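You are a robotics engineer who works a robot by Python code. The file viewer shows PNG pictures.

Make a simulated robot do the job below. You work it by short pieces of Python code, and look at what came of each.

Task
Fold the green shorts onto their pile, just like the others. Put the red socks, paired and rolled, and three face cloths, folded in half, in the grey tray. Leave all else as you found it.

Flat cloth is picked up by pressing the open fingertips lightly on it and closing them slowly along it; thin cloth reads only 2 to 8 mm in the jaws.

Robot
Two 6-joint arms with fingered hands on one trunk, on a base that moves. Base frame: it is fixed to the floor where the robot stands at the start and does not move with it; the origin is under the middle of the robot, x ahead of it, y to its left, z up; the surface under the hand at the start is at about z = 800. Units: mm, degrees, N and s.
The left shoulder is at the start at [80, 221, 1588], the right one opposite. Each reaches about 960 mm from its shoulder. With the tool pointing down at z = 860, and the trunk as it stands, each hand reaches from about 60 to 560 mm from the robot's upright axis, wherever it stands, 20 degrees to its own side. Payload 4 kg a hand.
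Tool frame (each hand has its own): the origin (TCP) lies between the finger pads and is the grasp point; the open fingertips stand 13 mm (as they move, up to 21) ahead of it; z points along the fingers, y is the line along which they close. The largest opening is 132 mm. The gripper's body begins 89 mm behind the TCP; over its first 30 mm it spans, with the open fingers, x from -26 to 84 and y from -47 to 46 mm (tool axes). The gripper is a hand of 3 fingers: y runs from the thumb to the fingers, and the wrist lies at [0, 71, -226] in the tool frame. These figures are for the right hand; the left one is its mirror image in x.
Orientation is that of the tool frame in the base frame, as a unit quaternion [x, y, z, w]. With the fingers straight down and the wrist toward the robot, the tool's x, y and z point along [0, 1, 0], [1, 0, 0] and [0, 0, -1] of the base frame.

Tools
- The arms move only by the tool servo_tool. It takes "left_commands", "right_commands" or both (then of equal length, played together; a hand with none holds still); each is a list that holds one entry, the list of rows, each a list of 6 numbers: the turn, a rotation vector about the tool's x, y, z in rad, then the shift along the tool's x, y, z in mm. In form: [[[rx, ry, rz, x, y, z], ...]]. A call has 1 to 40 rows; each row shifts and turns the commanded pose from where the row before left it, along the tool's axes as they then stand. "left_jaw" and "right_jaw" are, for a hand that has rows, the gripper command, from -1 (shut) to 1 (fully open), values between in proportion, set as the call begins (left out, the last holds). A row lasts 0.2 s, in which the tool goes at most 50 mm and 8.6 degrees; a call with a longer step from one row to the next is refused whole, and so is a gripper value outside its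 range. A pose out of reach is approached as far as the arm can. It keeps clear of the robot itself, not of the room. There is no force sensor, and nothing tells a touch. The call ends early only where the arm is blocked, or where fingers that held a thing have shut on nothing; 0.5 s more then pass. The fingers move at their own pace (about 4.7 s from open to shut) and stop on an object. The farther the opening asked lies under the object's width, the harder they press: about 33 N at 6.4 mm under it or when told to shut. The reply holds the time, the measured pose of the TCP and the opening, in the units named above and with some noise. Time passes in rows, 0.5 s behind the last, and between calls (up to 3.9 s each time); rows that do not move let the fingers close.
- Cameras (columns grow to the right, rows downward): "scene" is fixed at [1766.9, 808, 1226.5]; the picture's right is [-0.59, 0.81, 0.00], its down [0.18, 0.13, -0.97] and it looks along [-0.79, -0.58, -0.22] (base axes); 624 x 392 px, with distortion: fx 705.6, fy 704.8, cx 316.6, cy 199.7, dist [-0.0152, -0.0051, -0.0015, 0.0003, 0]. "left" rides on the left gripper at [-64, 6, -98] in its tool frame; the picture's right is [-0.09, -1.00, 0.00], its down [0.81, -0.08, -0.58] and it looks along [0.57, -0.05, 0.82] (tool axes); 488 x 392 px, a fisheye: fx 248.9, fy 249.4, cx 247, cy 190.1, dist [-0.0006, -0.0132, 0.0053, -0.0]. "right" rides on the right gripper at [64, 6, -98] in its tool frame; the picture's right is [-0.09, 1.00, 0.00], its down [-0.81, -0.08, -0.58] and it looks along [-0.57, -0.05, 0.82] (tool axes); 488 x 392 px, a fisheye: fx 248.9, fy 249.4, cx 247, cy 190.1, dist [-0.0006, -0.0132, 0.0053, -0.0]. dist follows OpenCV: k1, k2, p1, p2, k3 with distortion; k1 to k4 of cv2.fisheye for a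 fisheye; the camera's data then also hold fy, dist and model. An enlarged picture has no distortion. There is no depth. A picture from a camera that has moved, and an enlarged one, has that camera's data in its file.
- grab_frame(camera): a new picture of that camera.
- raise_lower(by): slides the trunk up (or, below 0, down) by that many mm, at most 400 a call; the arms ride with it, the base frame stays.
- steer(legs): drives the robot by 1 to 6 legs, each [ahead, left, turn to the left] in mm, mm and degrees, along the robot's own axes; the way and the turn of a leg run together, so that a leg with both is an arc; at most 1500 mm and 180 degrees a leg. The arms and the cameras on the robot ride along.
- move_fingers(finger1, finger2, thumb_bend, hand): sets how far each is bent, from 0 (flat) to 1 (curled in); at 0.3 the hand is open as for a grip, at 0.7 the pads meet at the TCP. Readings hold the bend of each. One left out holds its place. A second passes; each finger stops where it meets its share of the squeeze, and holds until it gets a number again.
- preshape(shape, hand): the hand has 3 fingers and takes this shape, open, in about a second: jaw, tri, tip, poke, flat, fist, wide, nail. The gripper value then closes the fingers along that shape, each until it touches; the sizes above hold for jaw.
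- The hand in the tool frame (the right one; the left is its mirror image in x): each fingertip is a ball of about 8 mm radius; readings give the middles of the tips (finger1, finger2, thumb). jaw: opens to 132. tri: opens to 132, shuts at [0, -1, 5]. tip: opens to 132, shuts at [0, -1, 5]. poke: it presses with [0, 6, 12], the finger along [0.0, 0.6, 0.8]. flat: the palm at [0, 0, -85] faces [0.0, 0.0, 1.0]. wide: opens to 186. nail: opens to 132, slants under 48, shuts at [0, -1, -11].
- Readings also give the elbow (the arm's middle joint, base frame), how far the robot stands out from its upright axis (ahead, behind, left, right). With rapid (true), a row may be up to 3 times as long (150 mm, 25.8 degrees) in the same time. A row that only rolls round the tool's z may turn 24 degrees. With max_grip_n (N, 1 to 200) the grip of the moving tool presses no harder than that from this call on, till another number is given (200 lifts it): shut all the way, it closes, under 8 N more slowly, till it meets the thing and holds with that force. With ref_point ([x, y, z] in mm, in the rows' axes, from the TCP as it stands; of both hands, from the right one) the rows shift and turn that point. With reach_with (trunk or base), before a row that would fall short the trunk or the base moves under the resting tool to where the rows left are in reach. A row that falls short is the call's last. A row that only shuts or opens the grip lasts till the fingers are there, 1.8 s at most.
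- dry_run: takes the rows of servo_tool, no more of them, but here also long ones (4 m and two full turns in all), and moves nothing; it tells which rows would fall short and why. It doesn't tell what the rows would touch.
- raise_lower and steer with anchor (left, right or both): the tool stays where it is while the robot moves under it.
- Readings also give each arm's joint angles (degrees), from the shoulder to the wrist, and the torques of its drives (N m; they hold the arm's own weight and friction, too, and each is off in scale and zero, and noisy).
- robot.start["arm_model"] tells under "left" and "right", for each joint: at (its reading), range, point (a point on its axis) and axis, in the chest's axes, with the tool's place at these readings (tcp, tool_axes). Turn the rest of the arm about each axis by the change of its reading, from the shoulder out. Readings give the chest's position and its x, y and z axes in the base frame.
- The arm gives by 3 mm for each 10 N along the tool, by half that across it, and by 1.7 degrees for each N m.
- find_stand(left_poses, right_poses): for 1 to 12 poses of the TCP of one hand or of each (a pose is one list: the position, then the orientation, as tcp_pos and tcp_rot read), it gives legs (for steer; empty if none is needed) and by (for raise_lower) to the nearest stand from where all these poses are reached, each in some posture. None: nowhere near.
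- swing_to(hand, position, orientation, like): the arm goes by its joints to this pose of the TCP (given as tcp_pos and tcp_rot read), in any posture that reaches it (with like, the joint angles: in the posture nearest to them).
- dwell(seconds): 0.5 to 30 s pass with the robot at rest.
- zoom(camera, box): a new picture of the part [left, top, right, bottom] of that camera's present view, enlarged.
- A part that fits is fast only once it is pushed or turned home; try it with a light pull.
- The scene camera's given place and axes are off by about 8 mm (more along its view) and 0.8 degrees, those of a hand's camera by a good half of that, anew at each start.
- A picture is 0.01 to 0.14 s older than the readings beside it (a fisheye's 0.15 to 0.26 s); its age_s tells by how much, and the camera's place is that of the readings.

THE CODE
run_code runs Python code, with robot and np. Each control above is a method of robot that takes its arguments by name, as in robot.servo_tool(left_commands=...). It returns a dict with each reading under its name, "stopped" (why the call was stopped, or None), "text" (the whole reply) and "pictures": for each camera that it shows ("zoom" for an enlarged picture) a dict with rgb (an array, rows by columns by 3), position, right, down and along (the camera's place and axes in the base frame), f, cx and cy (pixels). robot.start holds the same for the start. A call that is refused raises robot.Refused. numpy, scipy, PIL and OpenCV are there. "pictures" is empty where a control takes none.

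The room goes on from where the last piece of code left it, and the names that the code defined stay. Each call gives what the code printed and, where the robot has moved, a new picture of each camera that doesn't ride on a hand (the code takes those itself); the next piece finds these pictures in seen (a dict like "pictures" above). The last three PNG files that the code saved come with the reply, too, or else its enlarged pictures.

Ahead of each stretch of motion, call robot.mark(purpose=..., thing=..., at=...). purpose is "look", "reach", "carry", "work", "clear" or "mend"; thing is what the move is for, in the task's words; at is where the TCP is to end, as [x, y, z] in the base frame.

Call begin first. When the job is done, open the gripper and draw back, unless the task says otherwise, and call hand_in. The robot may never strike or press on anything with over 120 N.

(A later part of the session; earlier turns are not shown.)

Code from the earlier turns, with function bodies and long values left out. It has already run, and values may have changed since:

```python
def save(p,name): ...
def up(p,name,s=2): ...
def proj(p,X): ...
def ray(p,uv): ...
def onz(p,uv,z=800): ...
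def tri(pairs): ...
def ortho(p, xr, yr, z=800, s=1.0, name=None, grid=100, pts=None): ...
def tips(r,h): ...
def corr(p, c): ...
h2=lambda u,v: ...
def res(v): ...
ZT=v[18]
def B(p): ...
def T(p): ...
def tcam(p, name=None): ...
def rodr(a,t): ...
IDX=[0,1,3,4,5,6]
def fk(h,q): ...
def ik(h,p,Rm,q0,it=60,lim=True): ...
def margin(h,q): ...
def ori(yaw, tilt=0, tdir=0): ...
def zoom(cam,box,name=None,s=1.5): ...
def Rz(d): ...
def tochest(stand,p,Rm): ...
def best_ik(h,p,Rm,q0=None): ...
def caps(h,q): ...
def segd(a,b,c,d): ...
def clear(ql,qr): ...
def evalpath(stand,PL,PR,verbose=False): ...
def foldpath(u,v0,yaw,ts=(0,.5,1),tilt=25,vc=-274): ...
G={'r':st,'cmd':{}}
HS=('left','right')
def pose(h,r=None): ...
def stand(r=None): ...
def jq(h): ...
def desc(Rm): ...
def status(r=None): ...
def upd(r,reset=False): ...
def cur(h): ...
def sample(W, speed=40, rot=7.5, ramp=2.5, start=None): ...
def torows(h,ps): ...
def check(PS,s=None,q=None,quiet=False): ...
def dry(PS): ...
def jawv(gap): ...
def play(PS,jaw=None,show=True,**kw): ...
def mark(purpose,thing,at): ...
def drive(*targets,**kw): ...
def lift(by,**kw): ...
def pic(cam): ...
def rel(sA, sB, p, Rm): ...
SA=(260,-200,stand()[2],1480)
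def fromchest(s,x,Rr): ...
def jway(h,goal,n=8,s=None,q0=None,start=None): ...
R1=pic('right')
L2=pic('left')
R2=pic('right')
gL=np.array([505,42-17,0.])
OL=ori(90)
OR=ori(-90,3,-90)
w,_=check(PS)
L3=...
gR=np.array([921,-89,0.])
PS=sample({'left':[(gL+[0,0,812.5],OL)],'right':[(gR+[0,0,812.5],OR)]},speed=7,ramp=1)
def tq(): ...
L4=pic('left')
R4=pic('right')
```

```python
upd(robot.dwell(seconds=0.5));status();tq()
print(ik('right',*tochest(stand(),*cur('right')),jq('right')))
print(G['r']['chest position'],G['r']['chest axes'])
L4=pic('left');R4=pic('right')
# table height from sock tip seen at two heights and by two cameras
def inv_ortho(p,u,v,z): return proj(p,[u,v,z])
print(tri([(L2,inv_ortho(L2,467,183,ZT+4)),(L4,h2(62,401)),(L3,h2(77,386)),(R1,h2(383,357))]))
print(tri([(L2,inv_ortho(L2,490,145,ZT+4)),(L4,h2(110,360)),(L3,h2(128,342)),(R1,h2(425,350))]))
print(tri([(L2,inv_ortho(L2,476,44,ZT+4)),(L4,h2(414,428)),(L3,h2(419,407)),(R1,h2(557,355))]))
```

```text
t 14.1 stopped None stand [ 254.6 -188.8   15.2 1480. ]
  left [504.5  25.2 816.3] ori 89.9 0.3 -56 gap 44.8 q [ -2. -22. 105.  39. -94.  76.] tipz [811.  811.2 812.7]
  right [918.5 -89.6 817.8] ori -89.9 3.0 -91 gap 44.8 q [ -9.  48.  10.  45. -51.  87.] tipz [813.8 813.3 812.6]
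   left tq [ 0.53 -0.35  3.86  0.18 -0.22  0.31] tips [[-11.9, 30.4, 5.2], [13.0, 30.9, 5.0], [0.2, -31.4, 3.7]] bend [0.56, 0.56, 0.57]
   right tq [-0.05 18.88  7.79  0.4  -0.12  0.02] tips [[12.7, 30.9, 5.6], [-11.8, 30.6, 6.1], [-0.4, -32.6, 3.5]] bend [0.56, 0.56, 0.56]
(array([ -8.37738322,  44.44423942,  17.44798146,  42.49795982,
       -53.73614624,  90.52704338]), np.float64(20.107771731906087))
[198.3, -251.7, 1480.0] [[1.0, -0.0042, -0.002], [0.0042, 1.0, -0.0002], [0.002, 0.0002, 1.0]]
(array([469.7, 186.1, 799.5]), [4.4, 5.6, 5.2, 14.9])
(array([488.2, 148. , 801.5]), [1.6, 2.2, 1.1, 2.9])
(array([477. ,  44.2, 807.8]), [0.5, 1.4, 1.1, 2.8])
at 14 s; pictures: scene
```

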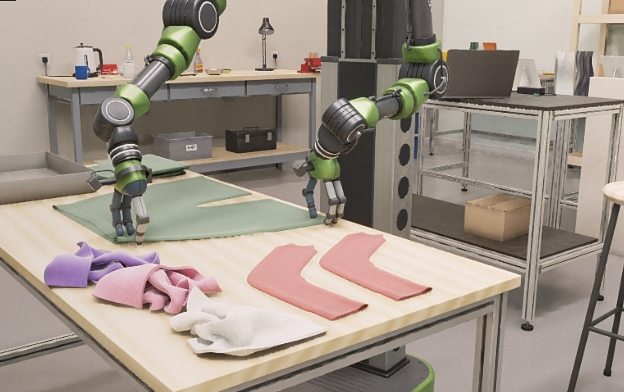

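```python
lift(-25,anchor='both')
OL=ori(90,2.5,-90)
ZT=800.5
PS=sample({'left':[(gL+[0,0,812.5],OL)],'right':[(gR+[-2,0,812],OR)]},speed=7,ramp=1)
play(PS);tq()
```

```text
t 15.0 stopped None stand [ 254.6 -188.8   15.2 1475. ]
  left [504.5  25.4 816.1] ori 89.9 0.3 -56 gap 45.5 q [ -2. -22. 106.  39. -94.  76.] tipz [810.8 811.  812.5]
  right [918.9 -89.7 817.7] ori -89.9 3.0 -91 gap 44.8 q [ -9.  53.   2.  47. -48.  83.] tipz [813.7 813.2 812.5]
t 15.8 stopped None stand [ 254.6 -188.8   15.2 1474.6]
  left [505.   25.9 815.2] ori 89.9 1.8 -90 gap 46.6 q [ -0. -21. 105.  40. -96.  75.] tipz [809.  809.2 812.5]
  right [919.6 -88.5 815.8] ori -90.0 2.8 -89 gap 45.1 q [ -9.  47.  13.  44. -53.  89.] tipz [811.5 811.2 810.2]
   left tq [-0.44 -1.65  2.15  0.31  0.33  0.13] tips [[-11.9, 30.4, 5.2], [13.0, 30.9, 5.0], [0.2, -31.4, 3.7]] bend [0.56, 0.56, 0.56]
   right tq [-4.400e-01  1.505e+01  5.860e+00  1.500e-01 -1.000e-02  1.000e-02] tips [[12.8, 31.9, 5.9], [-11.8, 30.6, 6.1], [0.2, -31.1, 4.1]] bend [0.56, 0.56, 0.56]
at 16 s; pictures: scene
```

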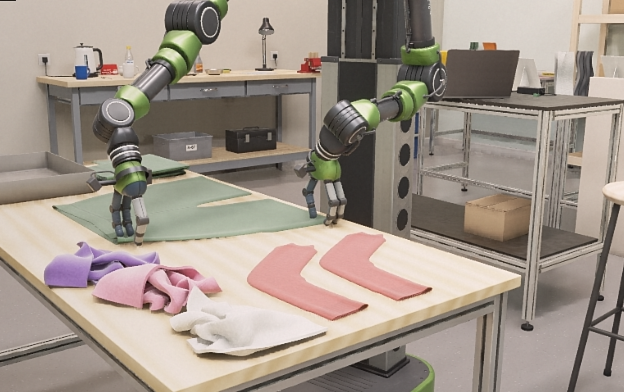

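```python
def line(h,d,n,hold=0,pre=0):
    p,Rm=cur(h); d=np.asarray(d,float)
    return [(p,Rm)]*pre+[(p+d*(i+1)/n,Rm) for i in range(n)]+[(p+d,Rm)]*hold
PS={h:line(h,[0,-20,0],8,3) for h in HS}
play(PS,jaw={'left':0,'right':0});tq()
L5=pic('left');R5=pic('right');up(L5,'l.png');up(R5,'r.png')
```

```text
t 18.7 stopped None stand [ 254.6 -188.8   15.2 1474.6]
  left [506.6   6.5 816. ] ori 90.0 2.1 -86 gap 0.0 q [ -5. -22. 106.  41. -92.  78.] tipz [808.8 809.3 812.6]
  right [ 919.5 -108.5  815.8] ori -89.9 3.0 -89 gap 1.1 q [ -7.  40.  27.  41. -59.  93.] tipz [812.7 811.2 811.9]
   left tq [-0.72 -3.24  1.31  0.43 -0.28  0.36] tips [[-11.7, 6.3, 7.0], [11.8, 7.6, 6.4], [0.1, -12.1, 3.8]] bend [0.7, 0.7, 0.69]
   right tq [-0.31 15.16  6.03  0.35  0.23 -0.1 ] tips [[12.0, 7.2, 3.5], [-11.6, 6.2, 4.9], [-0.1, -7.9, 3.5]] bend [0.71, 0.71, 0.69]
at 19 s; pictures: scene, l.png, r.png
```

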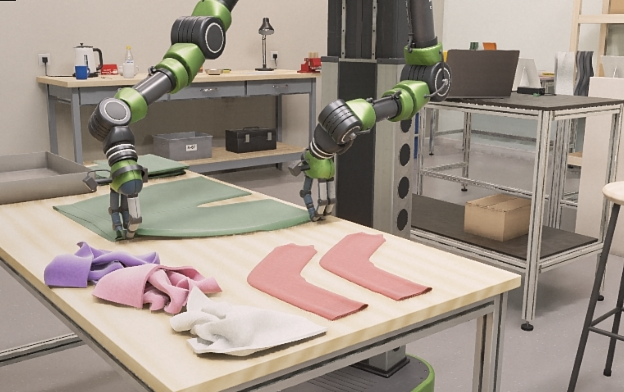

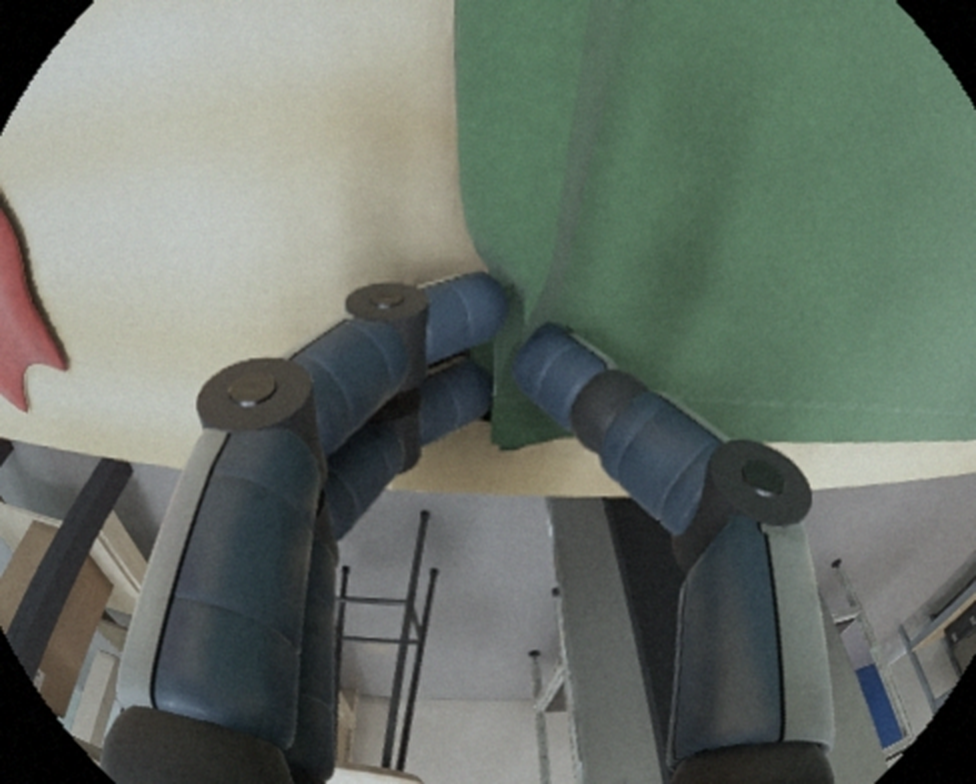

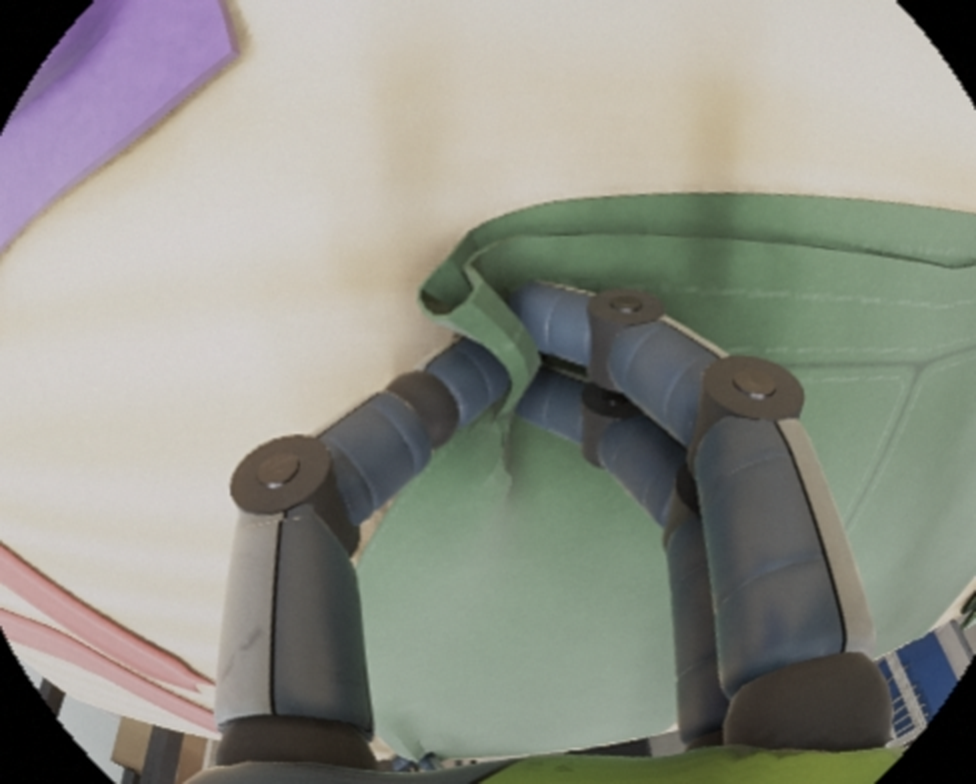

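```python
mark('work','green shorts',[506,-548,825])
W={'left':[([506,-12,865],ori(90)),([506,-75,945],ori(90,5,90)),([506,-150,985],ori(90,10,90))],
   'right':[([919,-115,845],ori(-90)),([917,-135,885],ori(-90,5,90)),([917,-158,905],ori(-90,10,90))]}
PS=sample(W,speed=25)
w,_=check(PS)
if w['err']<3 and w['clear']>15:
    play(PS)
    L5=pic('left');R5=pic('right');up(L5,'l.png');up(R5,'r.png');zoom('scene',[40,120,350,260],'z1.png',2)
```

```text
check 13 rows {'err': 0.3, 'marg': 17.6, 'clear': 77.4, 'jump': 6.6, 'elbz': 1099.6} [] {'left': [-51.0, -11.0, 128.0, 24.0, -97.0, 133.0], 'right': [3.0, 26.0, 64.0, 49.0, -81.0, 98.0]}
t 22.4 stopped None stand [ 254.6 -188.8   15.2 1474.5]
  left [ 506.9 -151.2  983. ] ori 89.9 9.9 91 gap 0.0 q [-50. -12. 128.  24. -97. 132.] tipz [978.  978.4 979.6]
  right [ 916.2 -158.2  906.2] ori -90.0 9.7 92 gap 1.1 q [  2.  26.  65.  49. -81.  99.] tipz [901.4 900.4 905.6]
at 22 s; pictures: scene, l.png, r.png, z1.png
```

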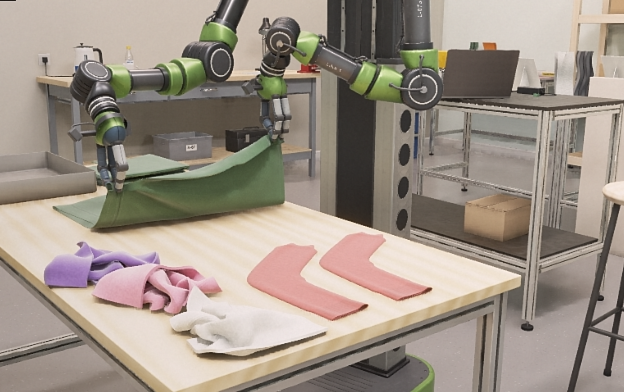

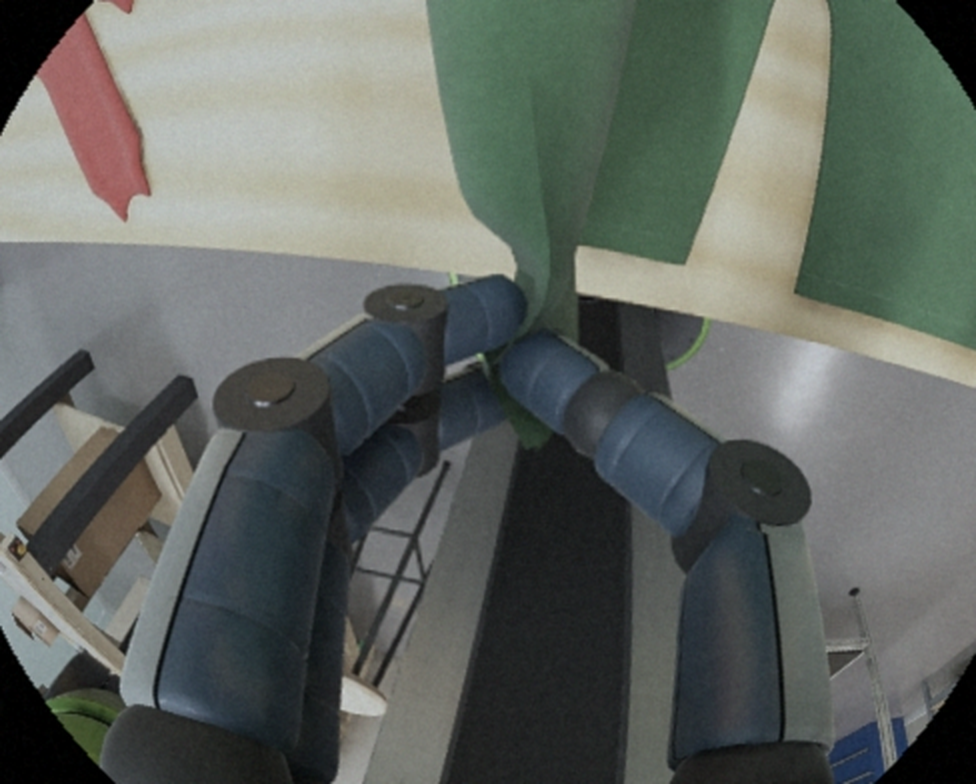

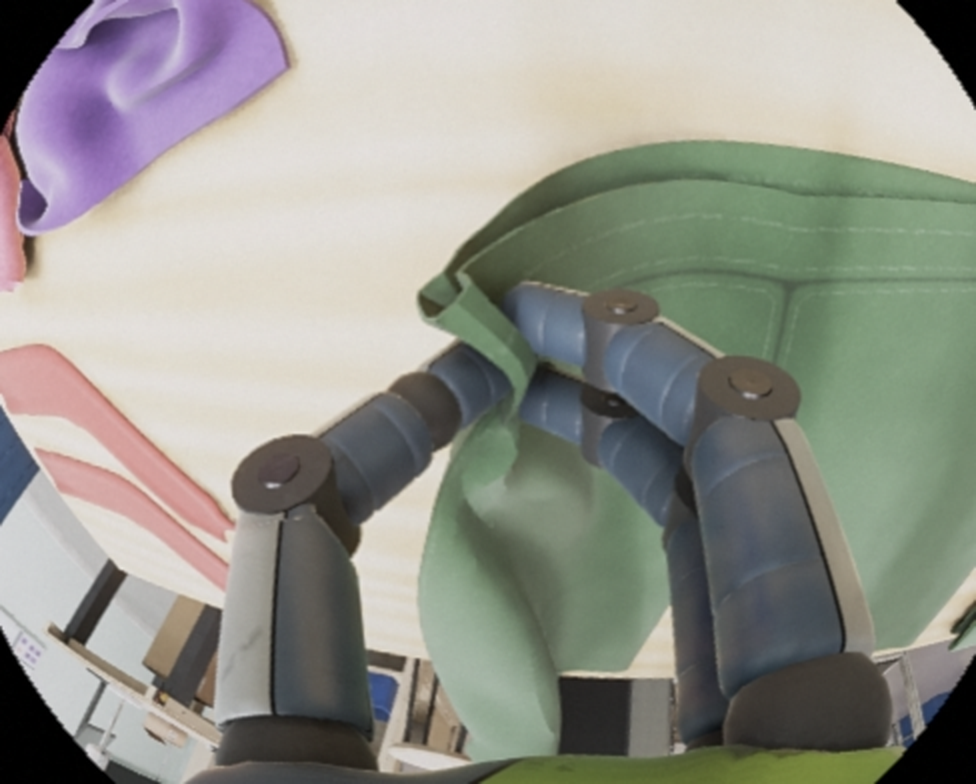

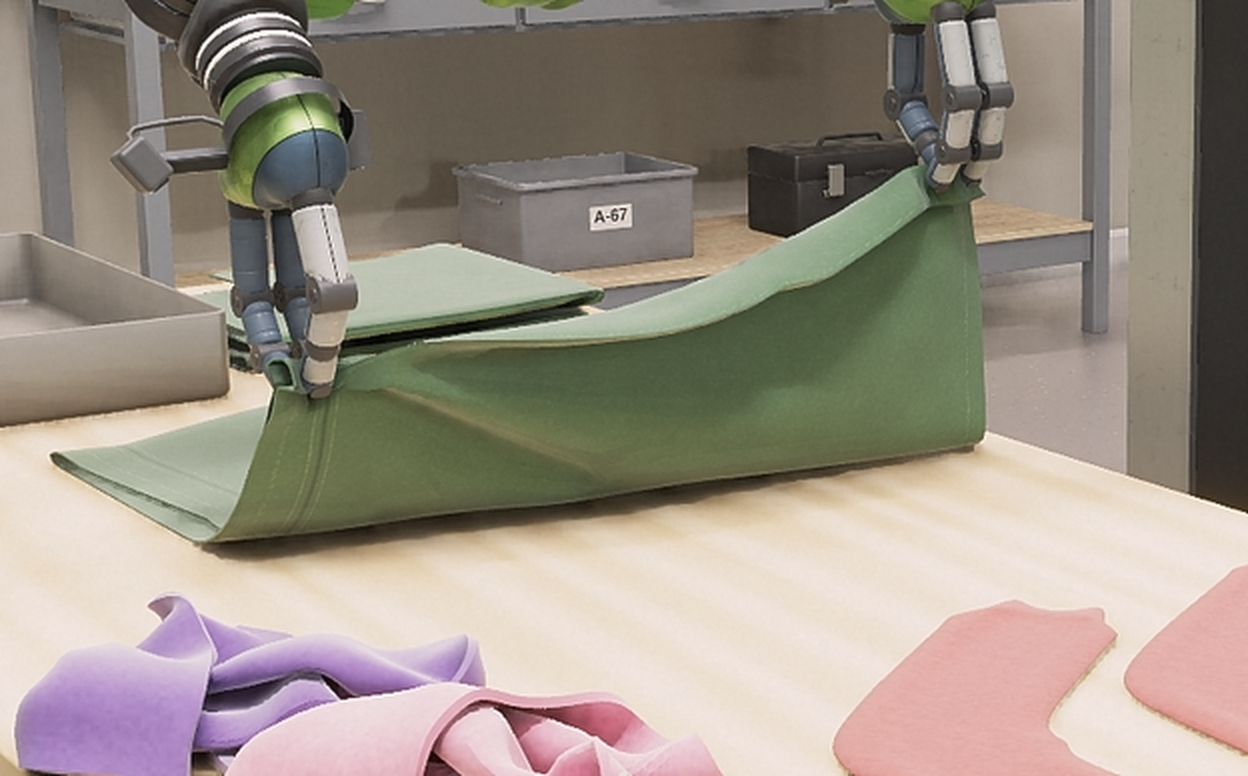

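```python
s=stand(); drive((s[0],s[1]-222,s[2]))
L5=pic('left');R5=pic('right');up(L5,'l.png');up(R5,'r.png');zoom('scene',[40,110,290,250],'z1.png',2)
```

```text
t 24.7 stopped None stand [ 253.3 -412.7   15.1 1474.5]
  left [ 505.1 -370.8  983. ] ori 90.1 10.1 91 gap 0.0 q [-50. -12. 128.  24. -97. 132.] tipz [978.1 978.4 979.6]
  right [ 915.  -375.2  905.9] ori -89.8 10.2 90 gap 1.1 q [  2.  25.  65.  49. -81.  98.] tipz [901.1 900.  905.3]
at 25 s; pictures: scene, l.png, r.png, z1.png
```

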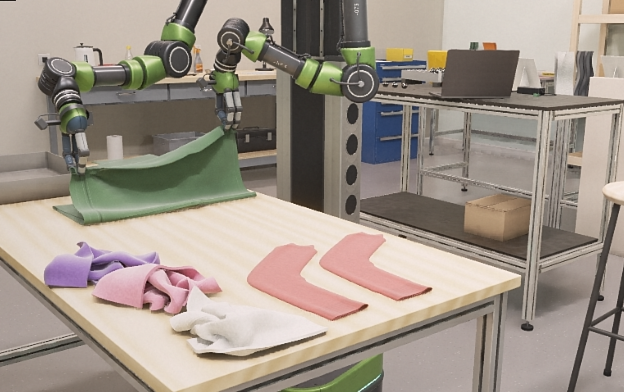

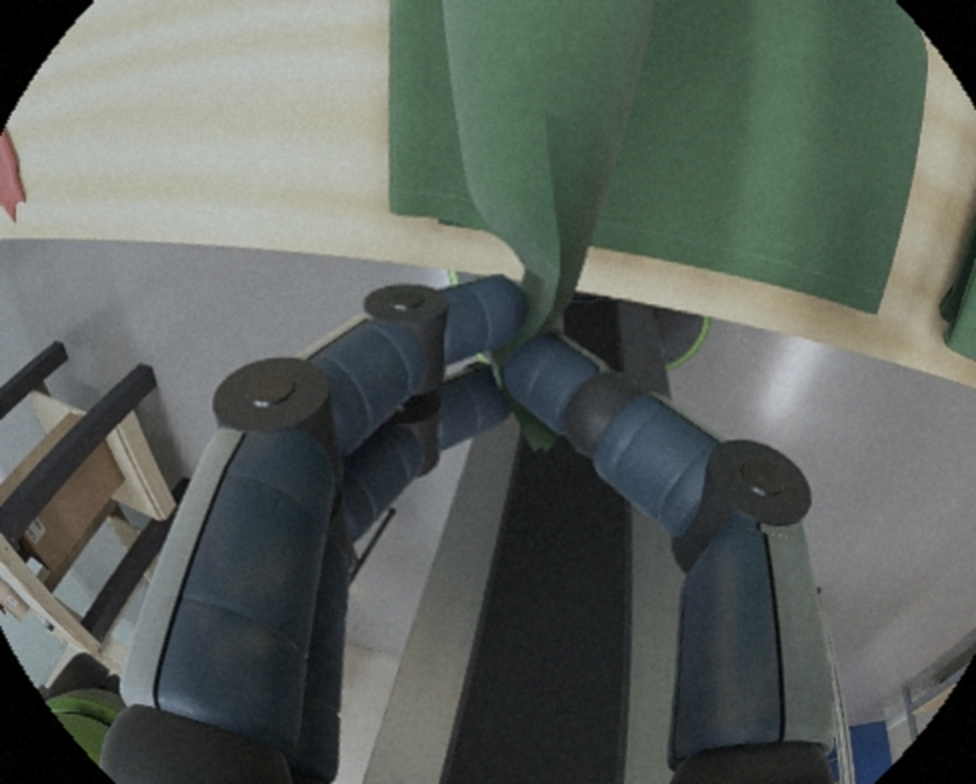

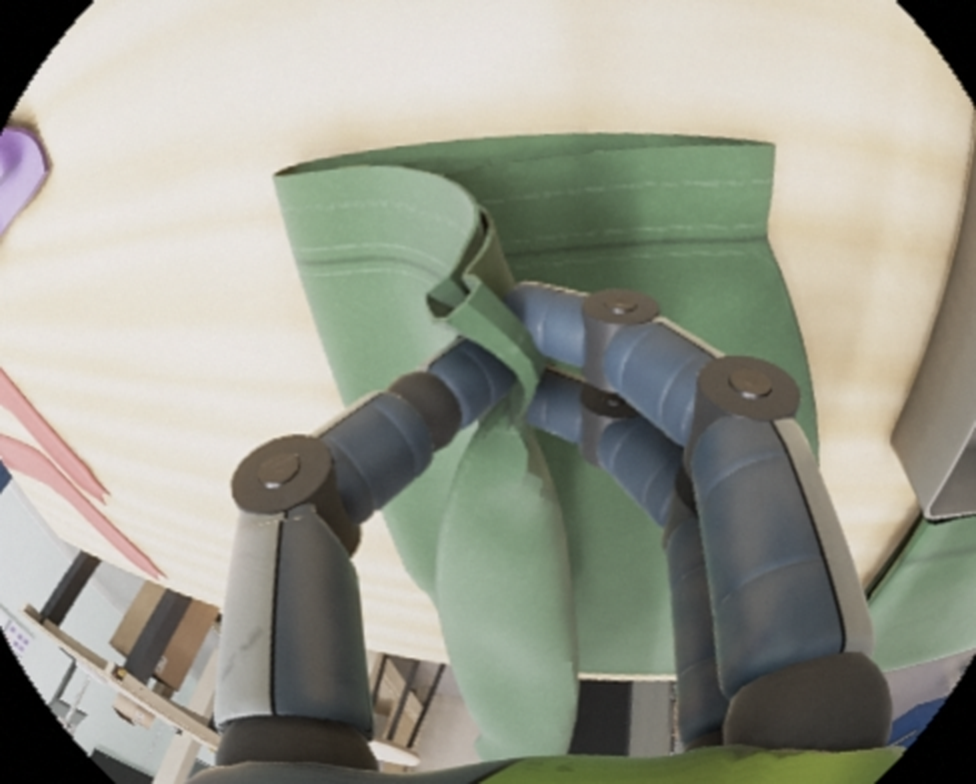

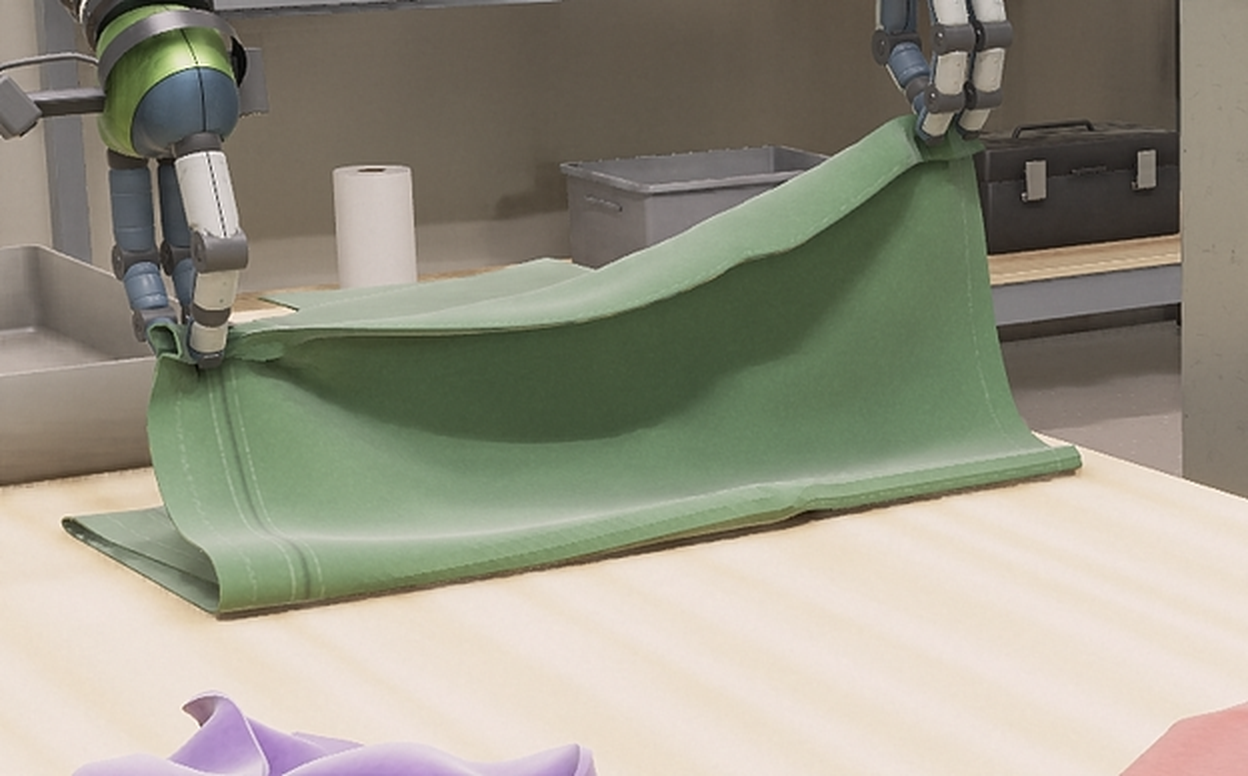

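```python
W={'left':[([504,-470,930],ori(90,22,90)),([504,-553,836],ori(90,35,90))],
   'right':[([917,-410,880],ori(-90,22,90)),([920,-437,836],ori(-90,32,90))]}
PS=sample(W,speed=25)
w,_=check(PS)
if w['err']<3 and w['clear']>10:
    play(PS)
    L5=pic('left');R5=pic('right');up(L5,'l.png');up(R5,'r.png');zoom('scene',[40,110,290,250],'z1.png',2)
```

```text
check 13 rows {'err': 0.2, 'marg': 14.4, 'clear': -6.9, 'jump': 8.2, 'elbz': 1097.8} [] {'left': [-78.0, 21.0, 63.0, 2.0, -79.0, 152.0], 'right': [16.0, 40.0, 16.0, 74.0, -81.0, 57.0]}
at 25 s; pictures: none, as the robot has not moved
```

```python
s=stand()
for dv in (0,-60,-100):
  for tl_,td in ((15,90),(25,90),(35,90),(30,60),(35,45)):
    s2=(s[0],s[1]+dv,s[2],s[3])
    print(dv,tl_,td,evalpath(s2,[([504,-553,836],ori(90,tl_,td))],[([920,-437,836],ori(-90,30,90))]))
dry(PS)
```

```text
0 15 90 [2.3200e+01 7.8400e+01 1.0000e-01 1.1089e+03]
0 25 90 [2.2700e+01 7.0100e+01 1.0000e-01 1.1201e+03]
0 35 90 [1.9700e+01 7.5600e+01 1.0000e-01 1.1372e+03]
0 30 60 [1.8300e+01 1.2010e+02 1.0000e-01 1.1123e+03]
0 35 45 [1.4600e+01 1.5680e+02 1.0000e-01 1.1075e+03]
-60 15 90 [1.99e+01 1.00e+02 1.00e-01 1.10e+03]
-60 25 90 [1.9900e+01 8.6300e+01 3.0000e-01 1.1052e+03]
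-60 35 90 [  19.9   85.6    0.  1114.5]
-60 30 60 [  19.9  134.5    0.  1100.8]
-60 35 45 [  18.1  171.2    0.  1098.8]
-100 15 90 [   7.2  142.4    1.4 1097.9]
-100 25 90 [   7.2  128.5    1.4 1100.1]
-100 35 90 [   7.2  126.4    1.4 1105.5]
-100 30 60 [   7.2  173.1    1.4 1097.9]
-100 35 45 [   7.2  208.3    1.4 1097.9]
dry: left hand would fall short: row 8 (row 8: the arm would meet the other arm; short by 19.0 mm and 2.0 degrees; another posture of the arm reaches the last pose; with reach_with the robot looks for a place from which the rows are in reach)
left fingertips at the last pose, as now bent (base frame): [[353.0, -663.0, 834.0], [330.0, -656.0, 834.0], [339.0, -671.0, 830.0]]
right fingertips at the last pose, as now bent (base frame): [[783.0, -670.0, 830.0], [760.0, -663.0, 829.0], [774.0, -657.0, 838.0]]
at 25 s; pictures: scene
```

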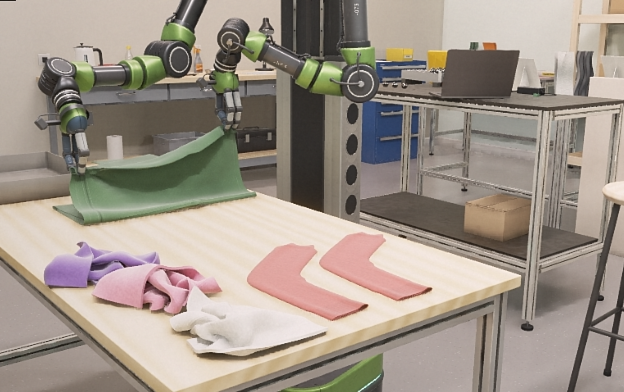

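```python
W={'left':[([504,-468,922],ori(90,15,55)),([504,-553,836],ori(90,35,72))],
   'right':[([917,-412,872],ori(-90,22,90)),([920,-437,836],ori(-90,31,90))]}
PS=sample(W,speed=25)
w,_=check(PS); d=dry(PS)
if w['err']<3 and w['clear']>10 and 'every row' in d['text']:
    play(PS)
    L5=pic('left');R5=pic('right');up(L5,'l.png');up(R5,'r.png');zoom('scene',[40,110,290,250],'z1.png',2)
```

```text
check 12 rows {'err': 0.3, 'marg': 17.7, 'clear': 43.8, 'jump': 9.5, 'elbz': 1097.8} [] {'left': [-82.0, 16.0, 69.0, -6.0, -75.0, 154.0], 'right': [16.0, 37.0, 22.0, 73.0, -81.0, 60.0]}
dry: every row is in reach
left fingertips at the last pose, as now bent (base frame): [[354.0, -664.0, 836.0], [331.0, -657.0, 832.0], [340.0, -672.0, 830.0]]
right fingertips at the last pose, as now bent (base frame): [[783.0, -670.0, 830.0], [760.0, -663.0, 829.0], [774.0, -657.0, 838.0]]
t 28.3 stopped None stand [ 253.2 -412.5   15.1 1474.5]
  left [ 504.3 -551.7  836.1] ori 90.0 34.9 72 gap 0.0 q [-82.  16.  70.  -7. -75. 154.] tipz [835.6 831.1 829.3]
  right [ 920.1 -436.   835.7] ori -89.8 30.7 90 gap 1.1 q [ 16.  34.  28.  72. -82.  63.] tipz [830.2 828.3 837.6]
at 28 s; pictures: scene, l.png, r.png, z1.png
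```

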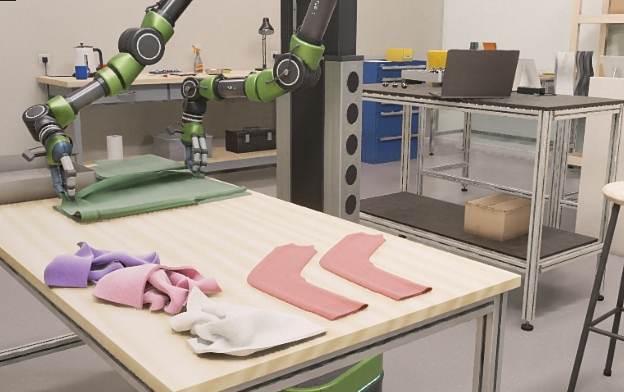

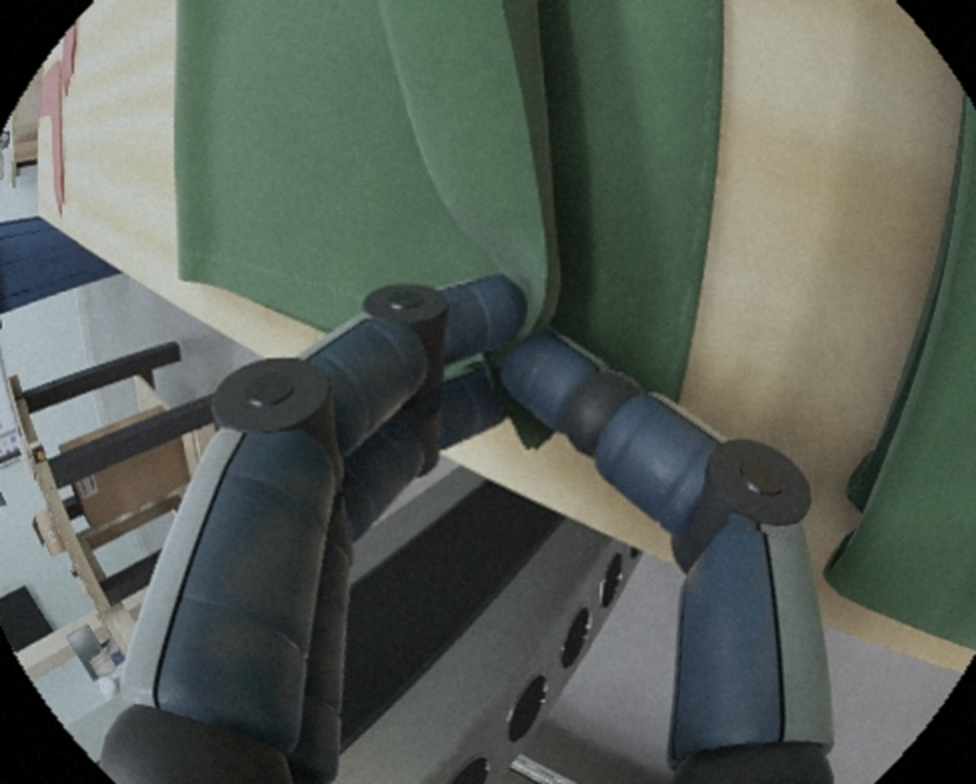

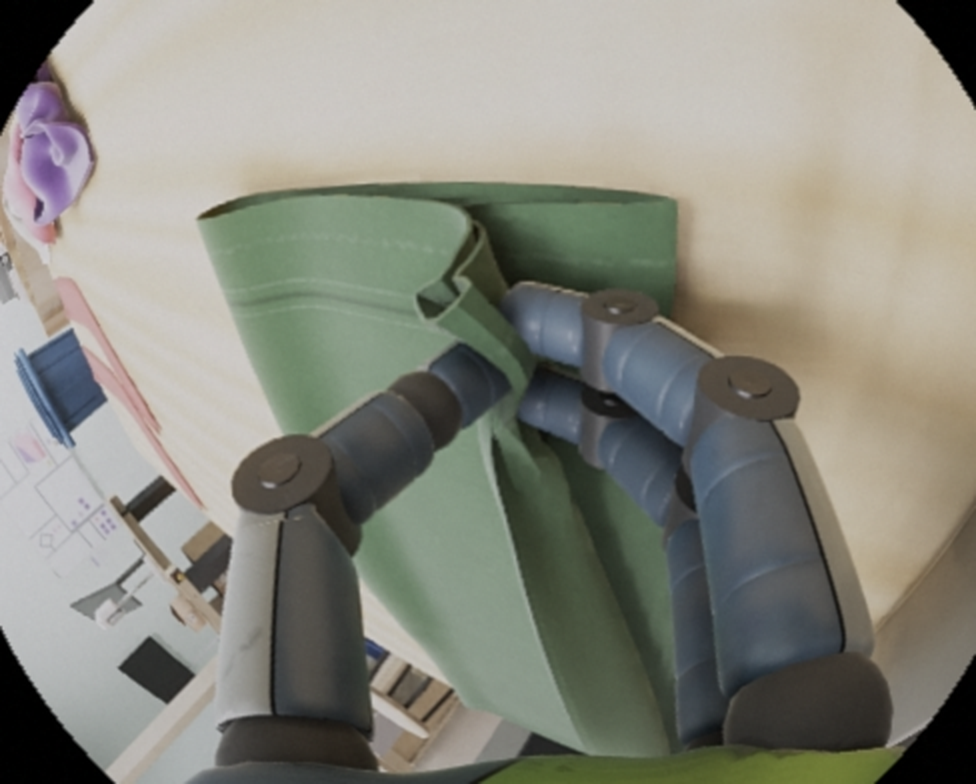

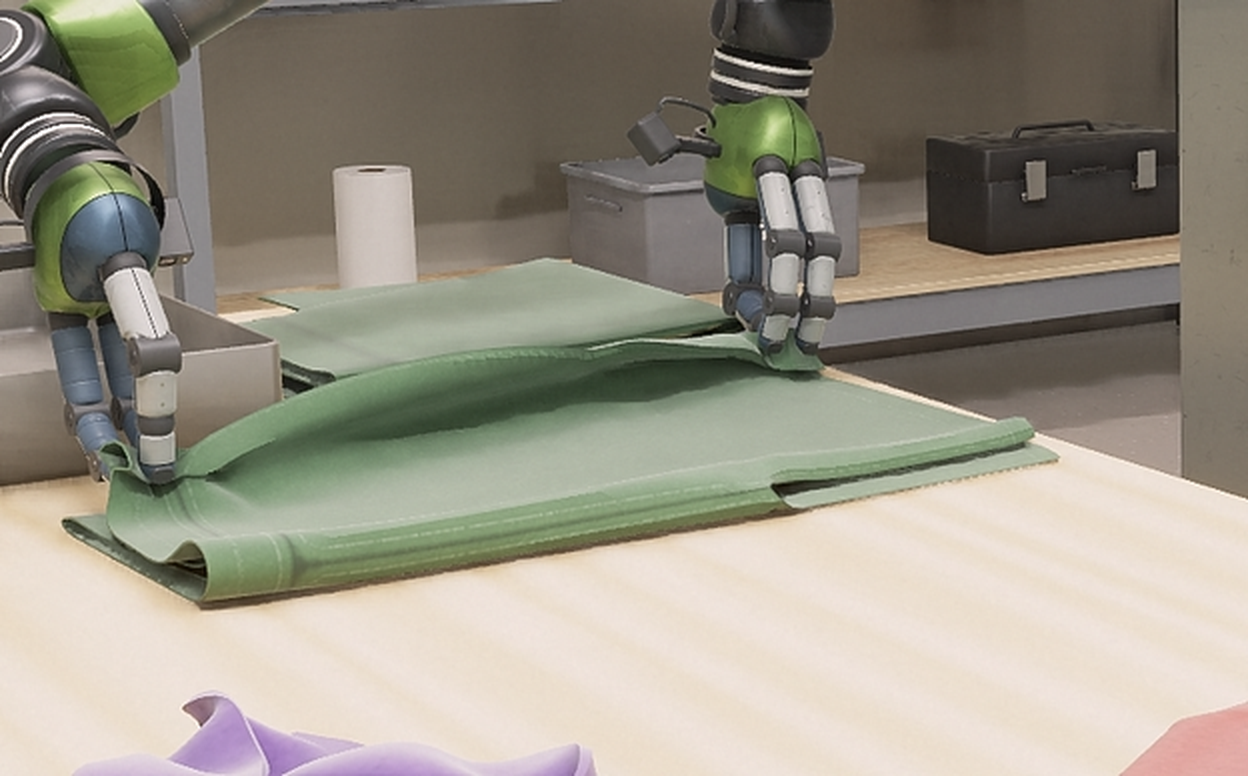

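```python
ortho(R5,(400,1050),(-700,-100),z=ZT+8,s=1.3,name='a.png',grid=50)
ortho(L5,(400,750),(-750,-100),z=ZT+8,s=1.5,name='b.png',grid=50)
Z=tcam(zoom('scene',[40,110,290,250]),'scene')
print(onz(Z,[h2(1057,460),h2(203,606),h2(65,525),h2(783,508)],ZT+1),onz(Z,[h2(1032,430)],ZT+12))
```

```text
[[ 476.5 -310.5  801.5]
 [ 951.4 -286.4  801.5]
 [ 950.7 -474.2  801.5]
 [ 649.  -299.6  801.5]] [[ 473.5 -339.6  812.5]]
at 28 s; pictures: a.png, b.png
```

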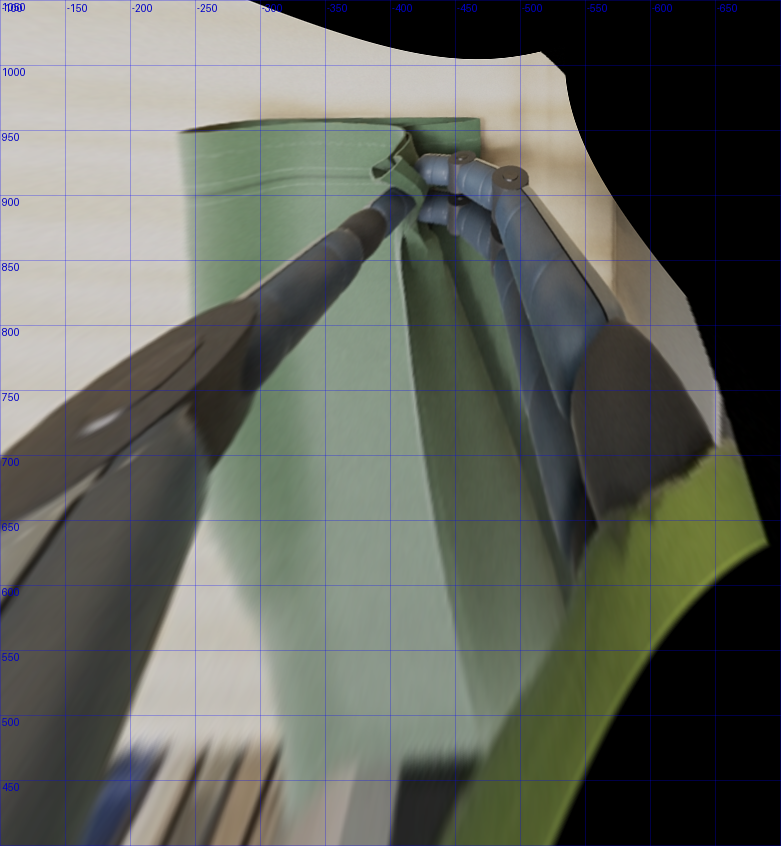

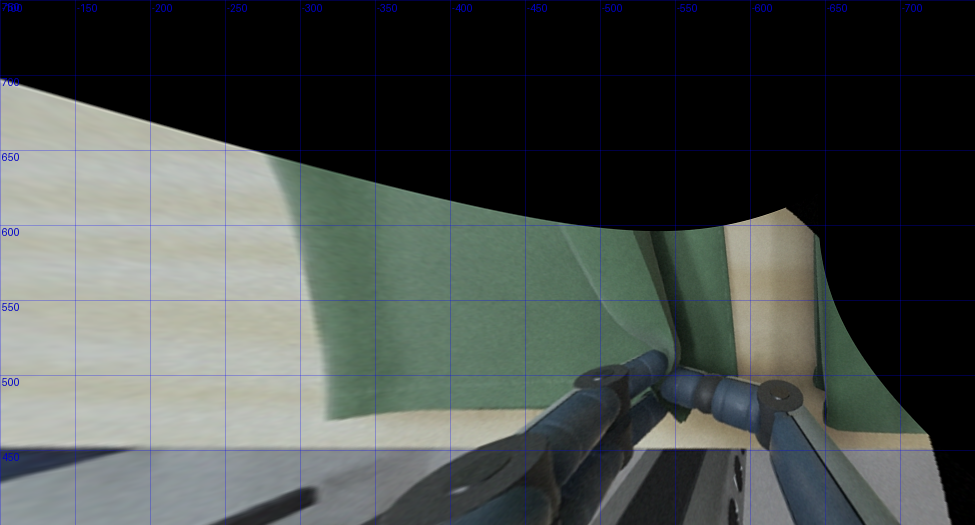

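```python
W={'left':[([505,-533,828],ori(90,30,72))],'right':[([920,-434,831],ori(-90,28,90))]}
play(sample(W,speed=8,ramp=1),show=False)
mark('clear','green shorts',[505,-560,835])
W={'left':[([505,-548,831],ori(90,12,72))],'right':[([919,-446,833],ori(-90,12,90))]}
PS=sample(W,speed=4,rot=2.5,ramp=1);check(PS)
play(PS,jaw={'left':44,'right':44})
L5=pic('left');R5=pic('right');up(L5,'l.png');up(R5,'r.png');zoom('scene',[40,110,290,250],'z1.png',2);
```

```text
check 9 rows {'err': 0.3, 'marg': 21.1, 'clear': 46.2, 'jump': 3.5, 'elbz': 1103.8} [] {'left': [-73.0, 4.0, 86.0, 14.0, -64.0, 144.0], 'right': [11.0, 28.0, 46.0, 54.0, -77.0, 81.0]}
t 32.2 stopped None stand [ 253.2 -412.5   15.1 1474.5]
  left [ 505.2 -546.9  831.1] ori 89.9 12.1 72 gap 45.9 q [-73.   4.  86.  13. -64. 144.] tipz [833.1 830.7 821.1]
  right [ 918.8 -444.9  833.3] ori -90.0 11.9 90 gap 44.4 q [ 11.  28.  49.  53. -78.  82.] tipz [822.2 821.8 835.5]
at 32 s; pictures: scene, l.png, r.png, z1.png
```

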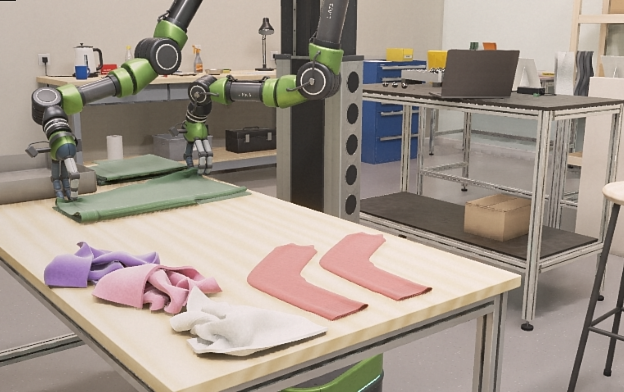

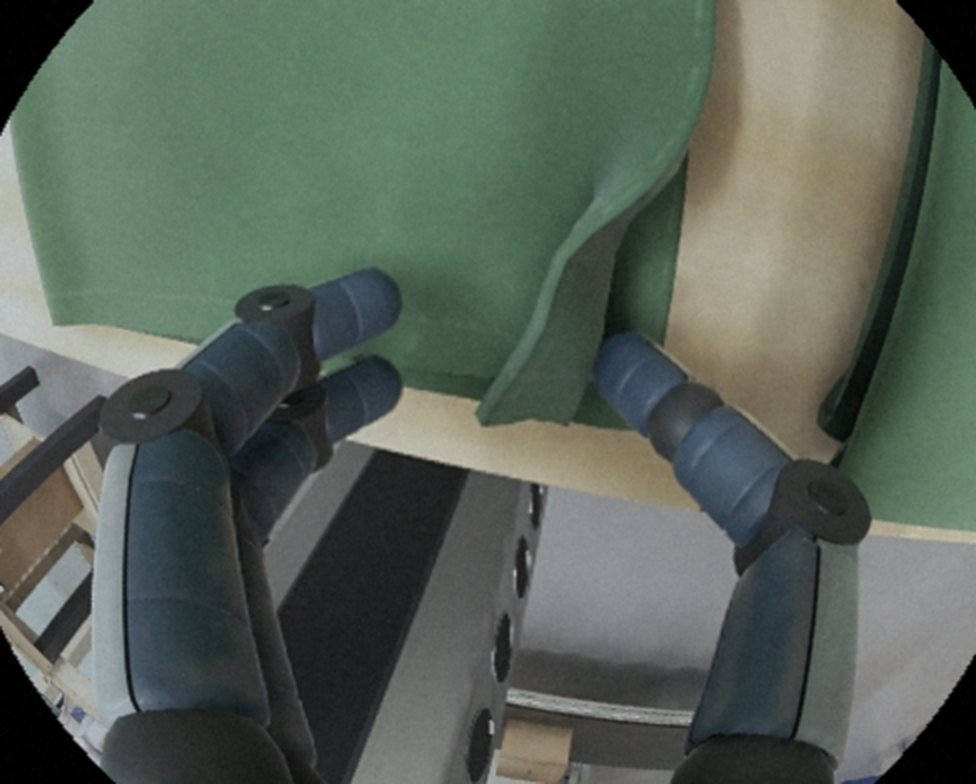

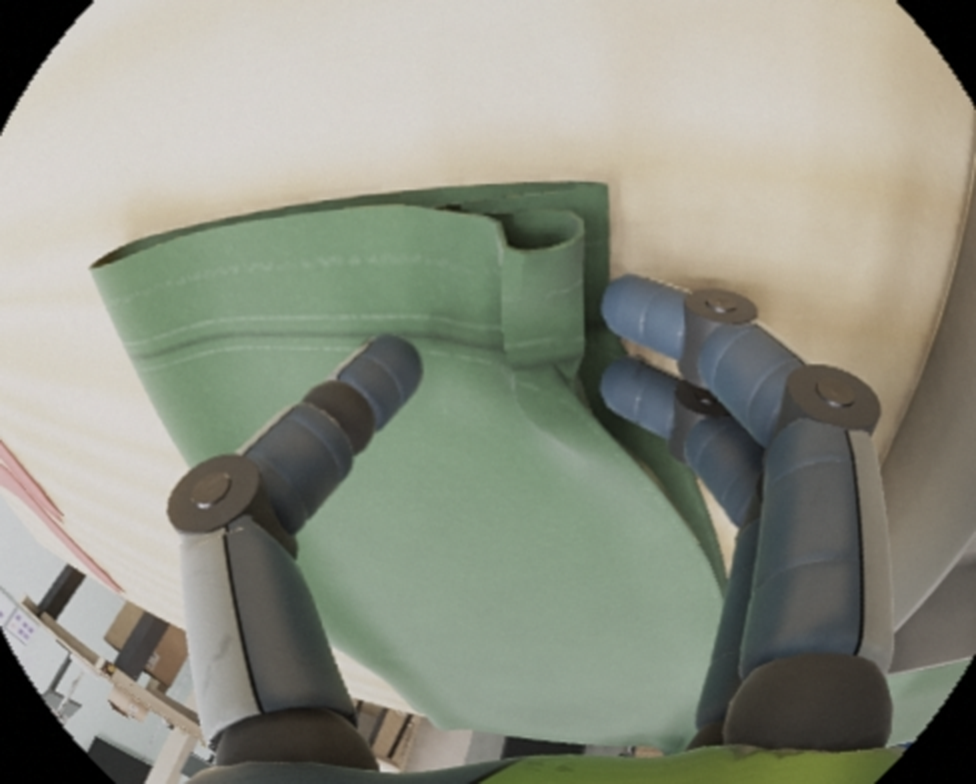

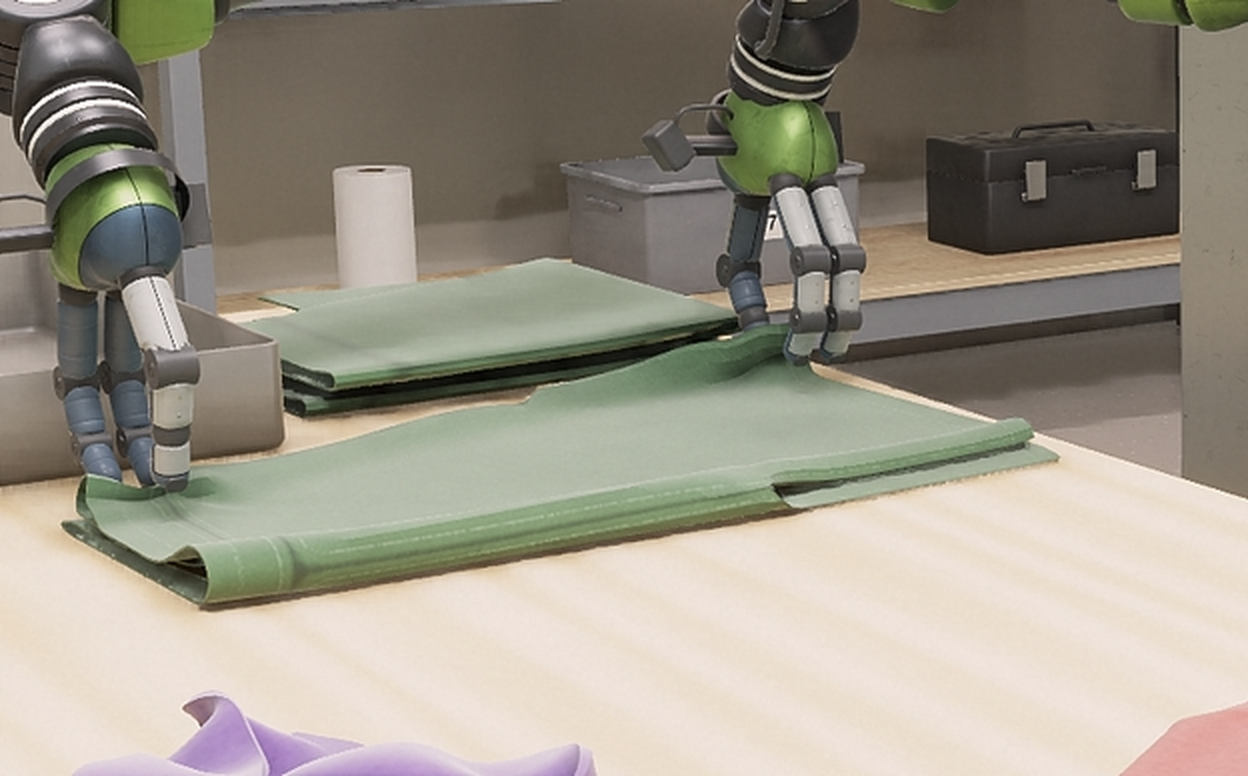

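```python
W={'left':[([505,-575,836],ori(90,12,-90)),([505,-612,840],ori(90,22,-90)),([520,-612,915],ori(90,10,-90))],
   'right':[([919,-468,832],ori(-90,2,-90)),([919,-500,832],ori(-90,10,-90)),([895,-510,925],ori(-90,0,-90))]}
PS=sample(W,speed=18);w,_=check(PS);d=dry(PS)
if w['err']<3 and 'every row' in d['text']:
    play(PS)
    L5=pic('left');R5=pic('right');zoom('scene',[40,110,290,250],'z1.png',2)
    ortho(R5,(400,1050),(-1000,-150),z=ZT+8,s=1.2,name='a.png',grid=50)
    ortho(L5,(400,750),(-1000,-150),z=ZT+8,s=1.2,name='b.png',grid=50)
```

```text
check 14 rows {'err': 0.3, 'marg': 20.0, 'clear': -31.9, 'jump': 8.6, 'elbz': 1098.7} [] {'left': [-68.0, 4.0, 96.0, 32.0, -61.0, 137.0], 'right': [13.0, 20.0, 79.0, 40.0, -95.0, 98.0]}
dry: left hand would fall short: row 11 (row 11: the arm would meet the other arm; short by 9.0 mm and 1.0 degrees; another posture of the arm reaches the last pose; with reach_with the robot looks for a place from which the rows are in reach)
left fingertips at the last pose, as now bent (base frame): [[359.0, -702.0, 905.0], [336.0, -694.0, 905.0], [331.0, -756.0, 917.0]]
right fingertips at the last pose, as now bent (base frame): [[732.0, -759.0, 920.0], [709.0, -753.0, 920.0], [737.0, -697.0, 921.0]]
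at 32 s; pictures: scene
```

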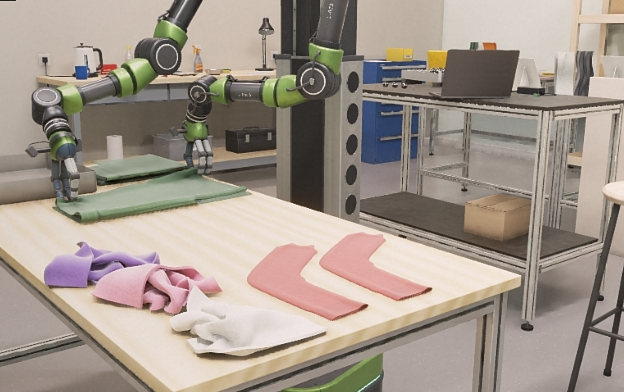

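```python
def crease(yl,yr,tend=50):
    P=[(677,0,815,0),(677,0,1000,0),(730,-180,1130,10),(745,-360,1100,20),(620,-360,975,35),(485,-360,850,tend)]
    return [([u,-295+dv,z],ori(yl,t,0)) for u,dv,z,t in P],[([u,-540+dv,z],ori(yr,t,0)) for u,dv,z,t in P]
out=[]
for hd in (0,8,15):
  for u0 in (130,170,210,250):
    for v0 in (-540,-600,-660):
      for zc_ in (1475,1530,1585):
        w=evalpath((u0,v0,hd,zc_),*crease(90,-90))
        if w[2]<1: out.append((*w[[1,0,3]].tolist(),hd,u0,v0,zc_))
for o_ in sorted(out,key=lambda o:-min(o[0]/4,o[1]))[:15]: print(o_)
```

```text
(145.0, 7.9, 1208.3, 0, 170, -540, 1585)
(141.8, 6.1, 1209.0, 8, 210, -600, 1585)
(133.0, 5.0, 1208.3, 0, 210, -540, 1585)
(145.0, 5.0, 1211.9, 0, 210, -600, 1585)
(130.7, 4.9, 1208.9, 8, 170, -540, 1585)
(145.0, 4.0, 1210.2, 8, 210, -660, 1585)
(144.9, 2.9, 1210.0, 0, 250, -600, 1585)
(105.8, 2.7, 1153.3, 15, 170, -660, 1530)
(97.4, 2.2, 1153.6, 0, 170, -540, 1530)
(128.6, 2.2, 1208.3, 0, 250, -540, 1585)
(125.4, 2.0, 1153.7, 0, 130, -540, 1530)
(122.7, 2.0, 1208.4, 8, 210, -540, 1585)
(97.9, 1.5, 1153.3, 8, 170, -600, 1530)
(145.0, 1.2, 1213.3, 0, 210, -660, 1585)
(123.0, 0.6, 1155.0, 8, 130, -600, 1530)
at 32 s; pictures: none, as the robot has not moved
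```

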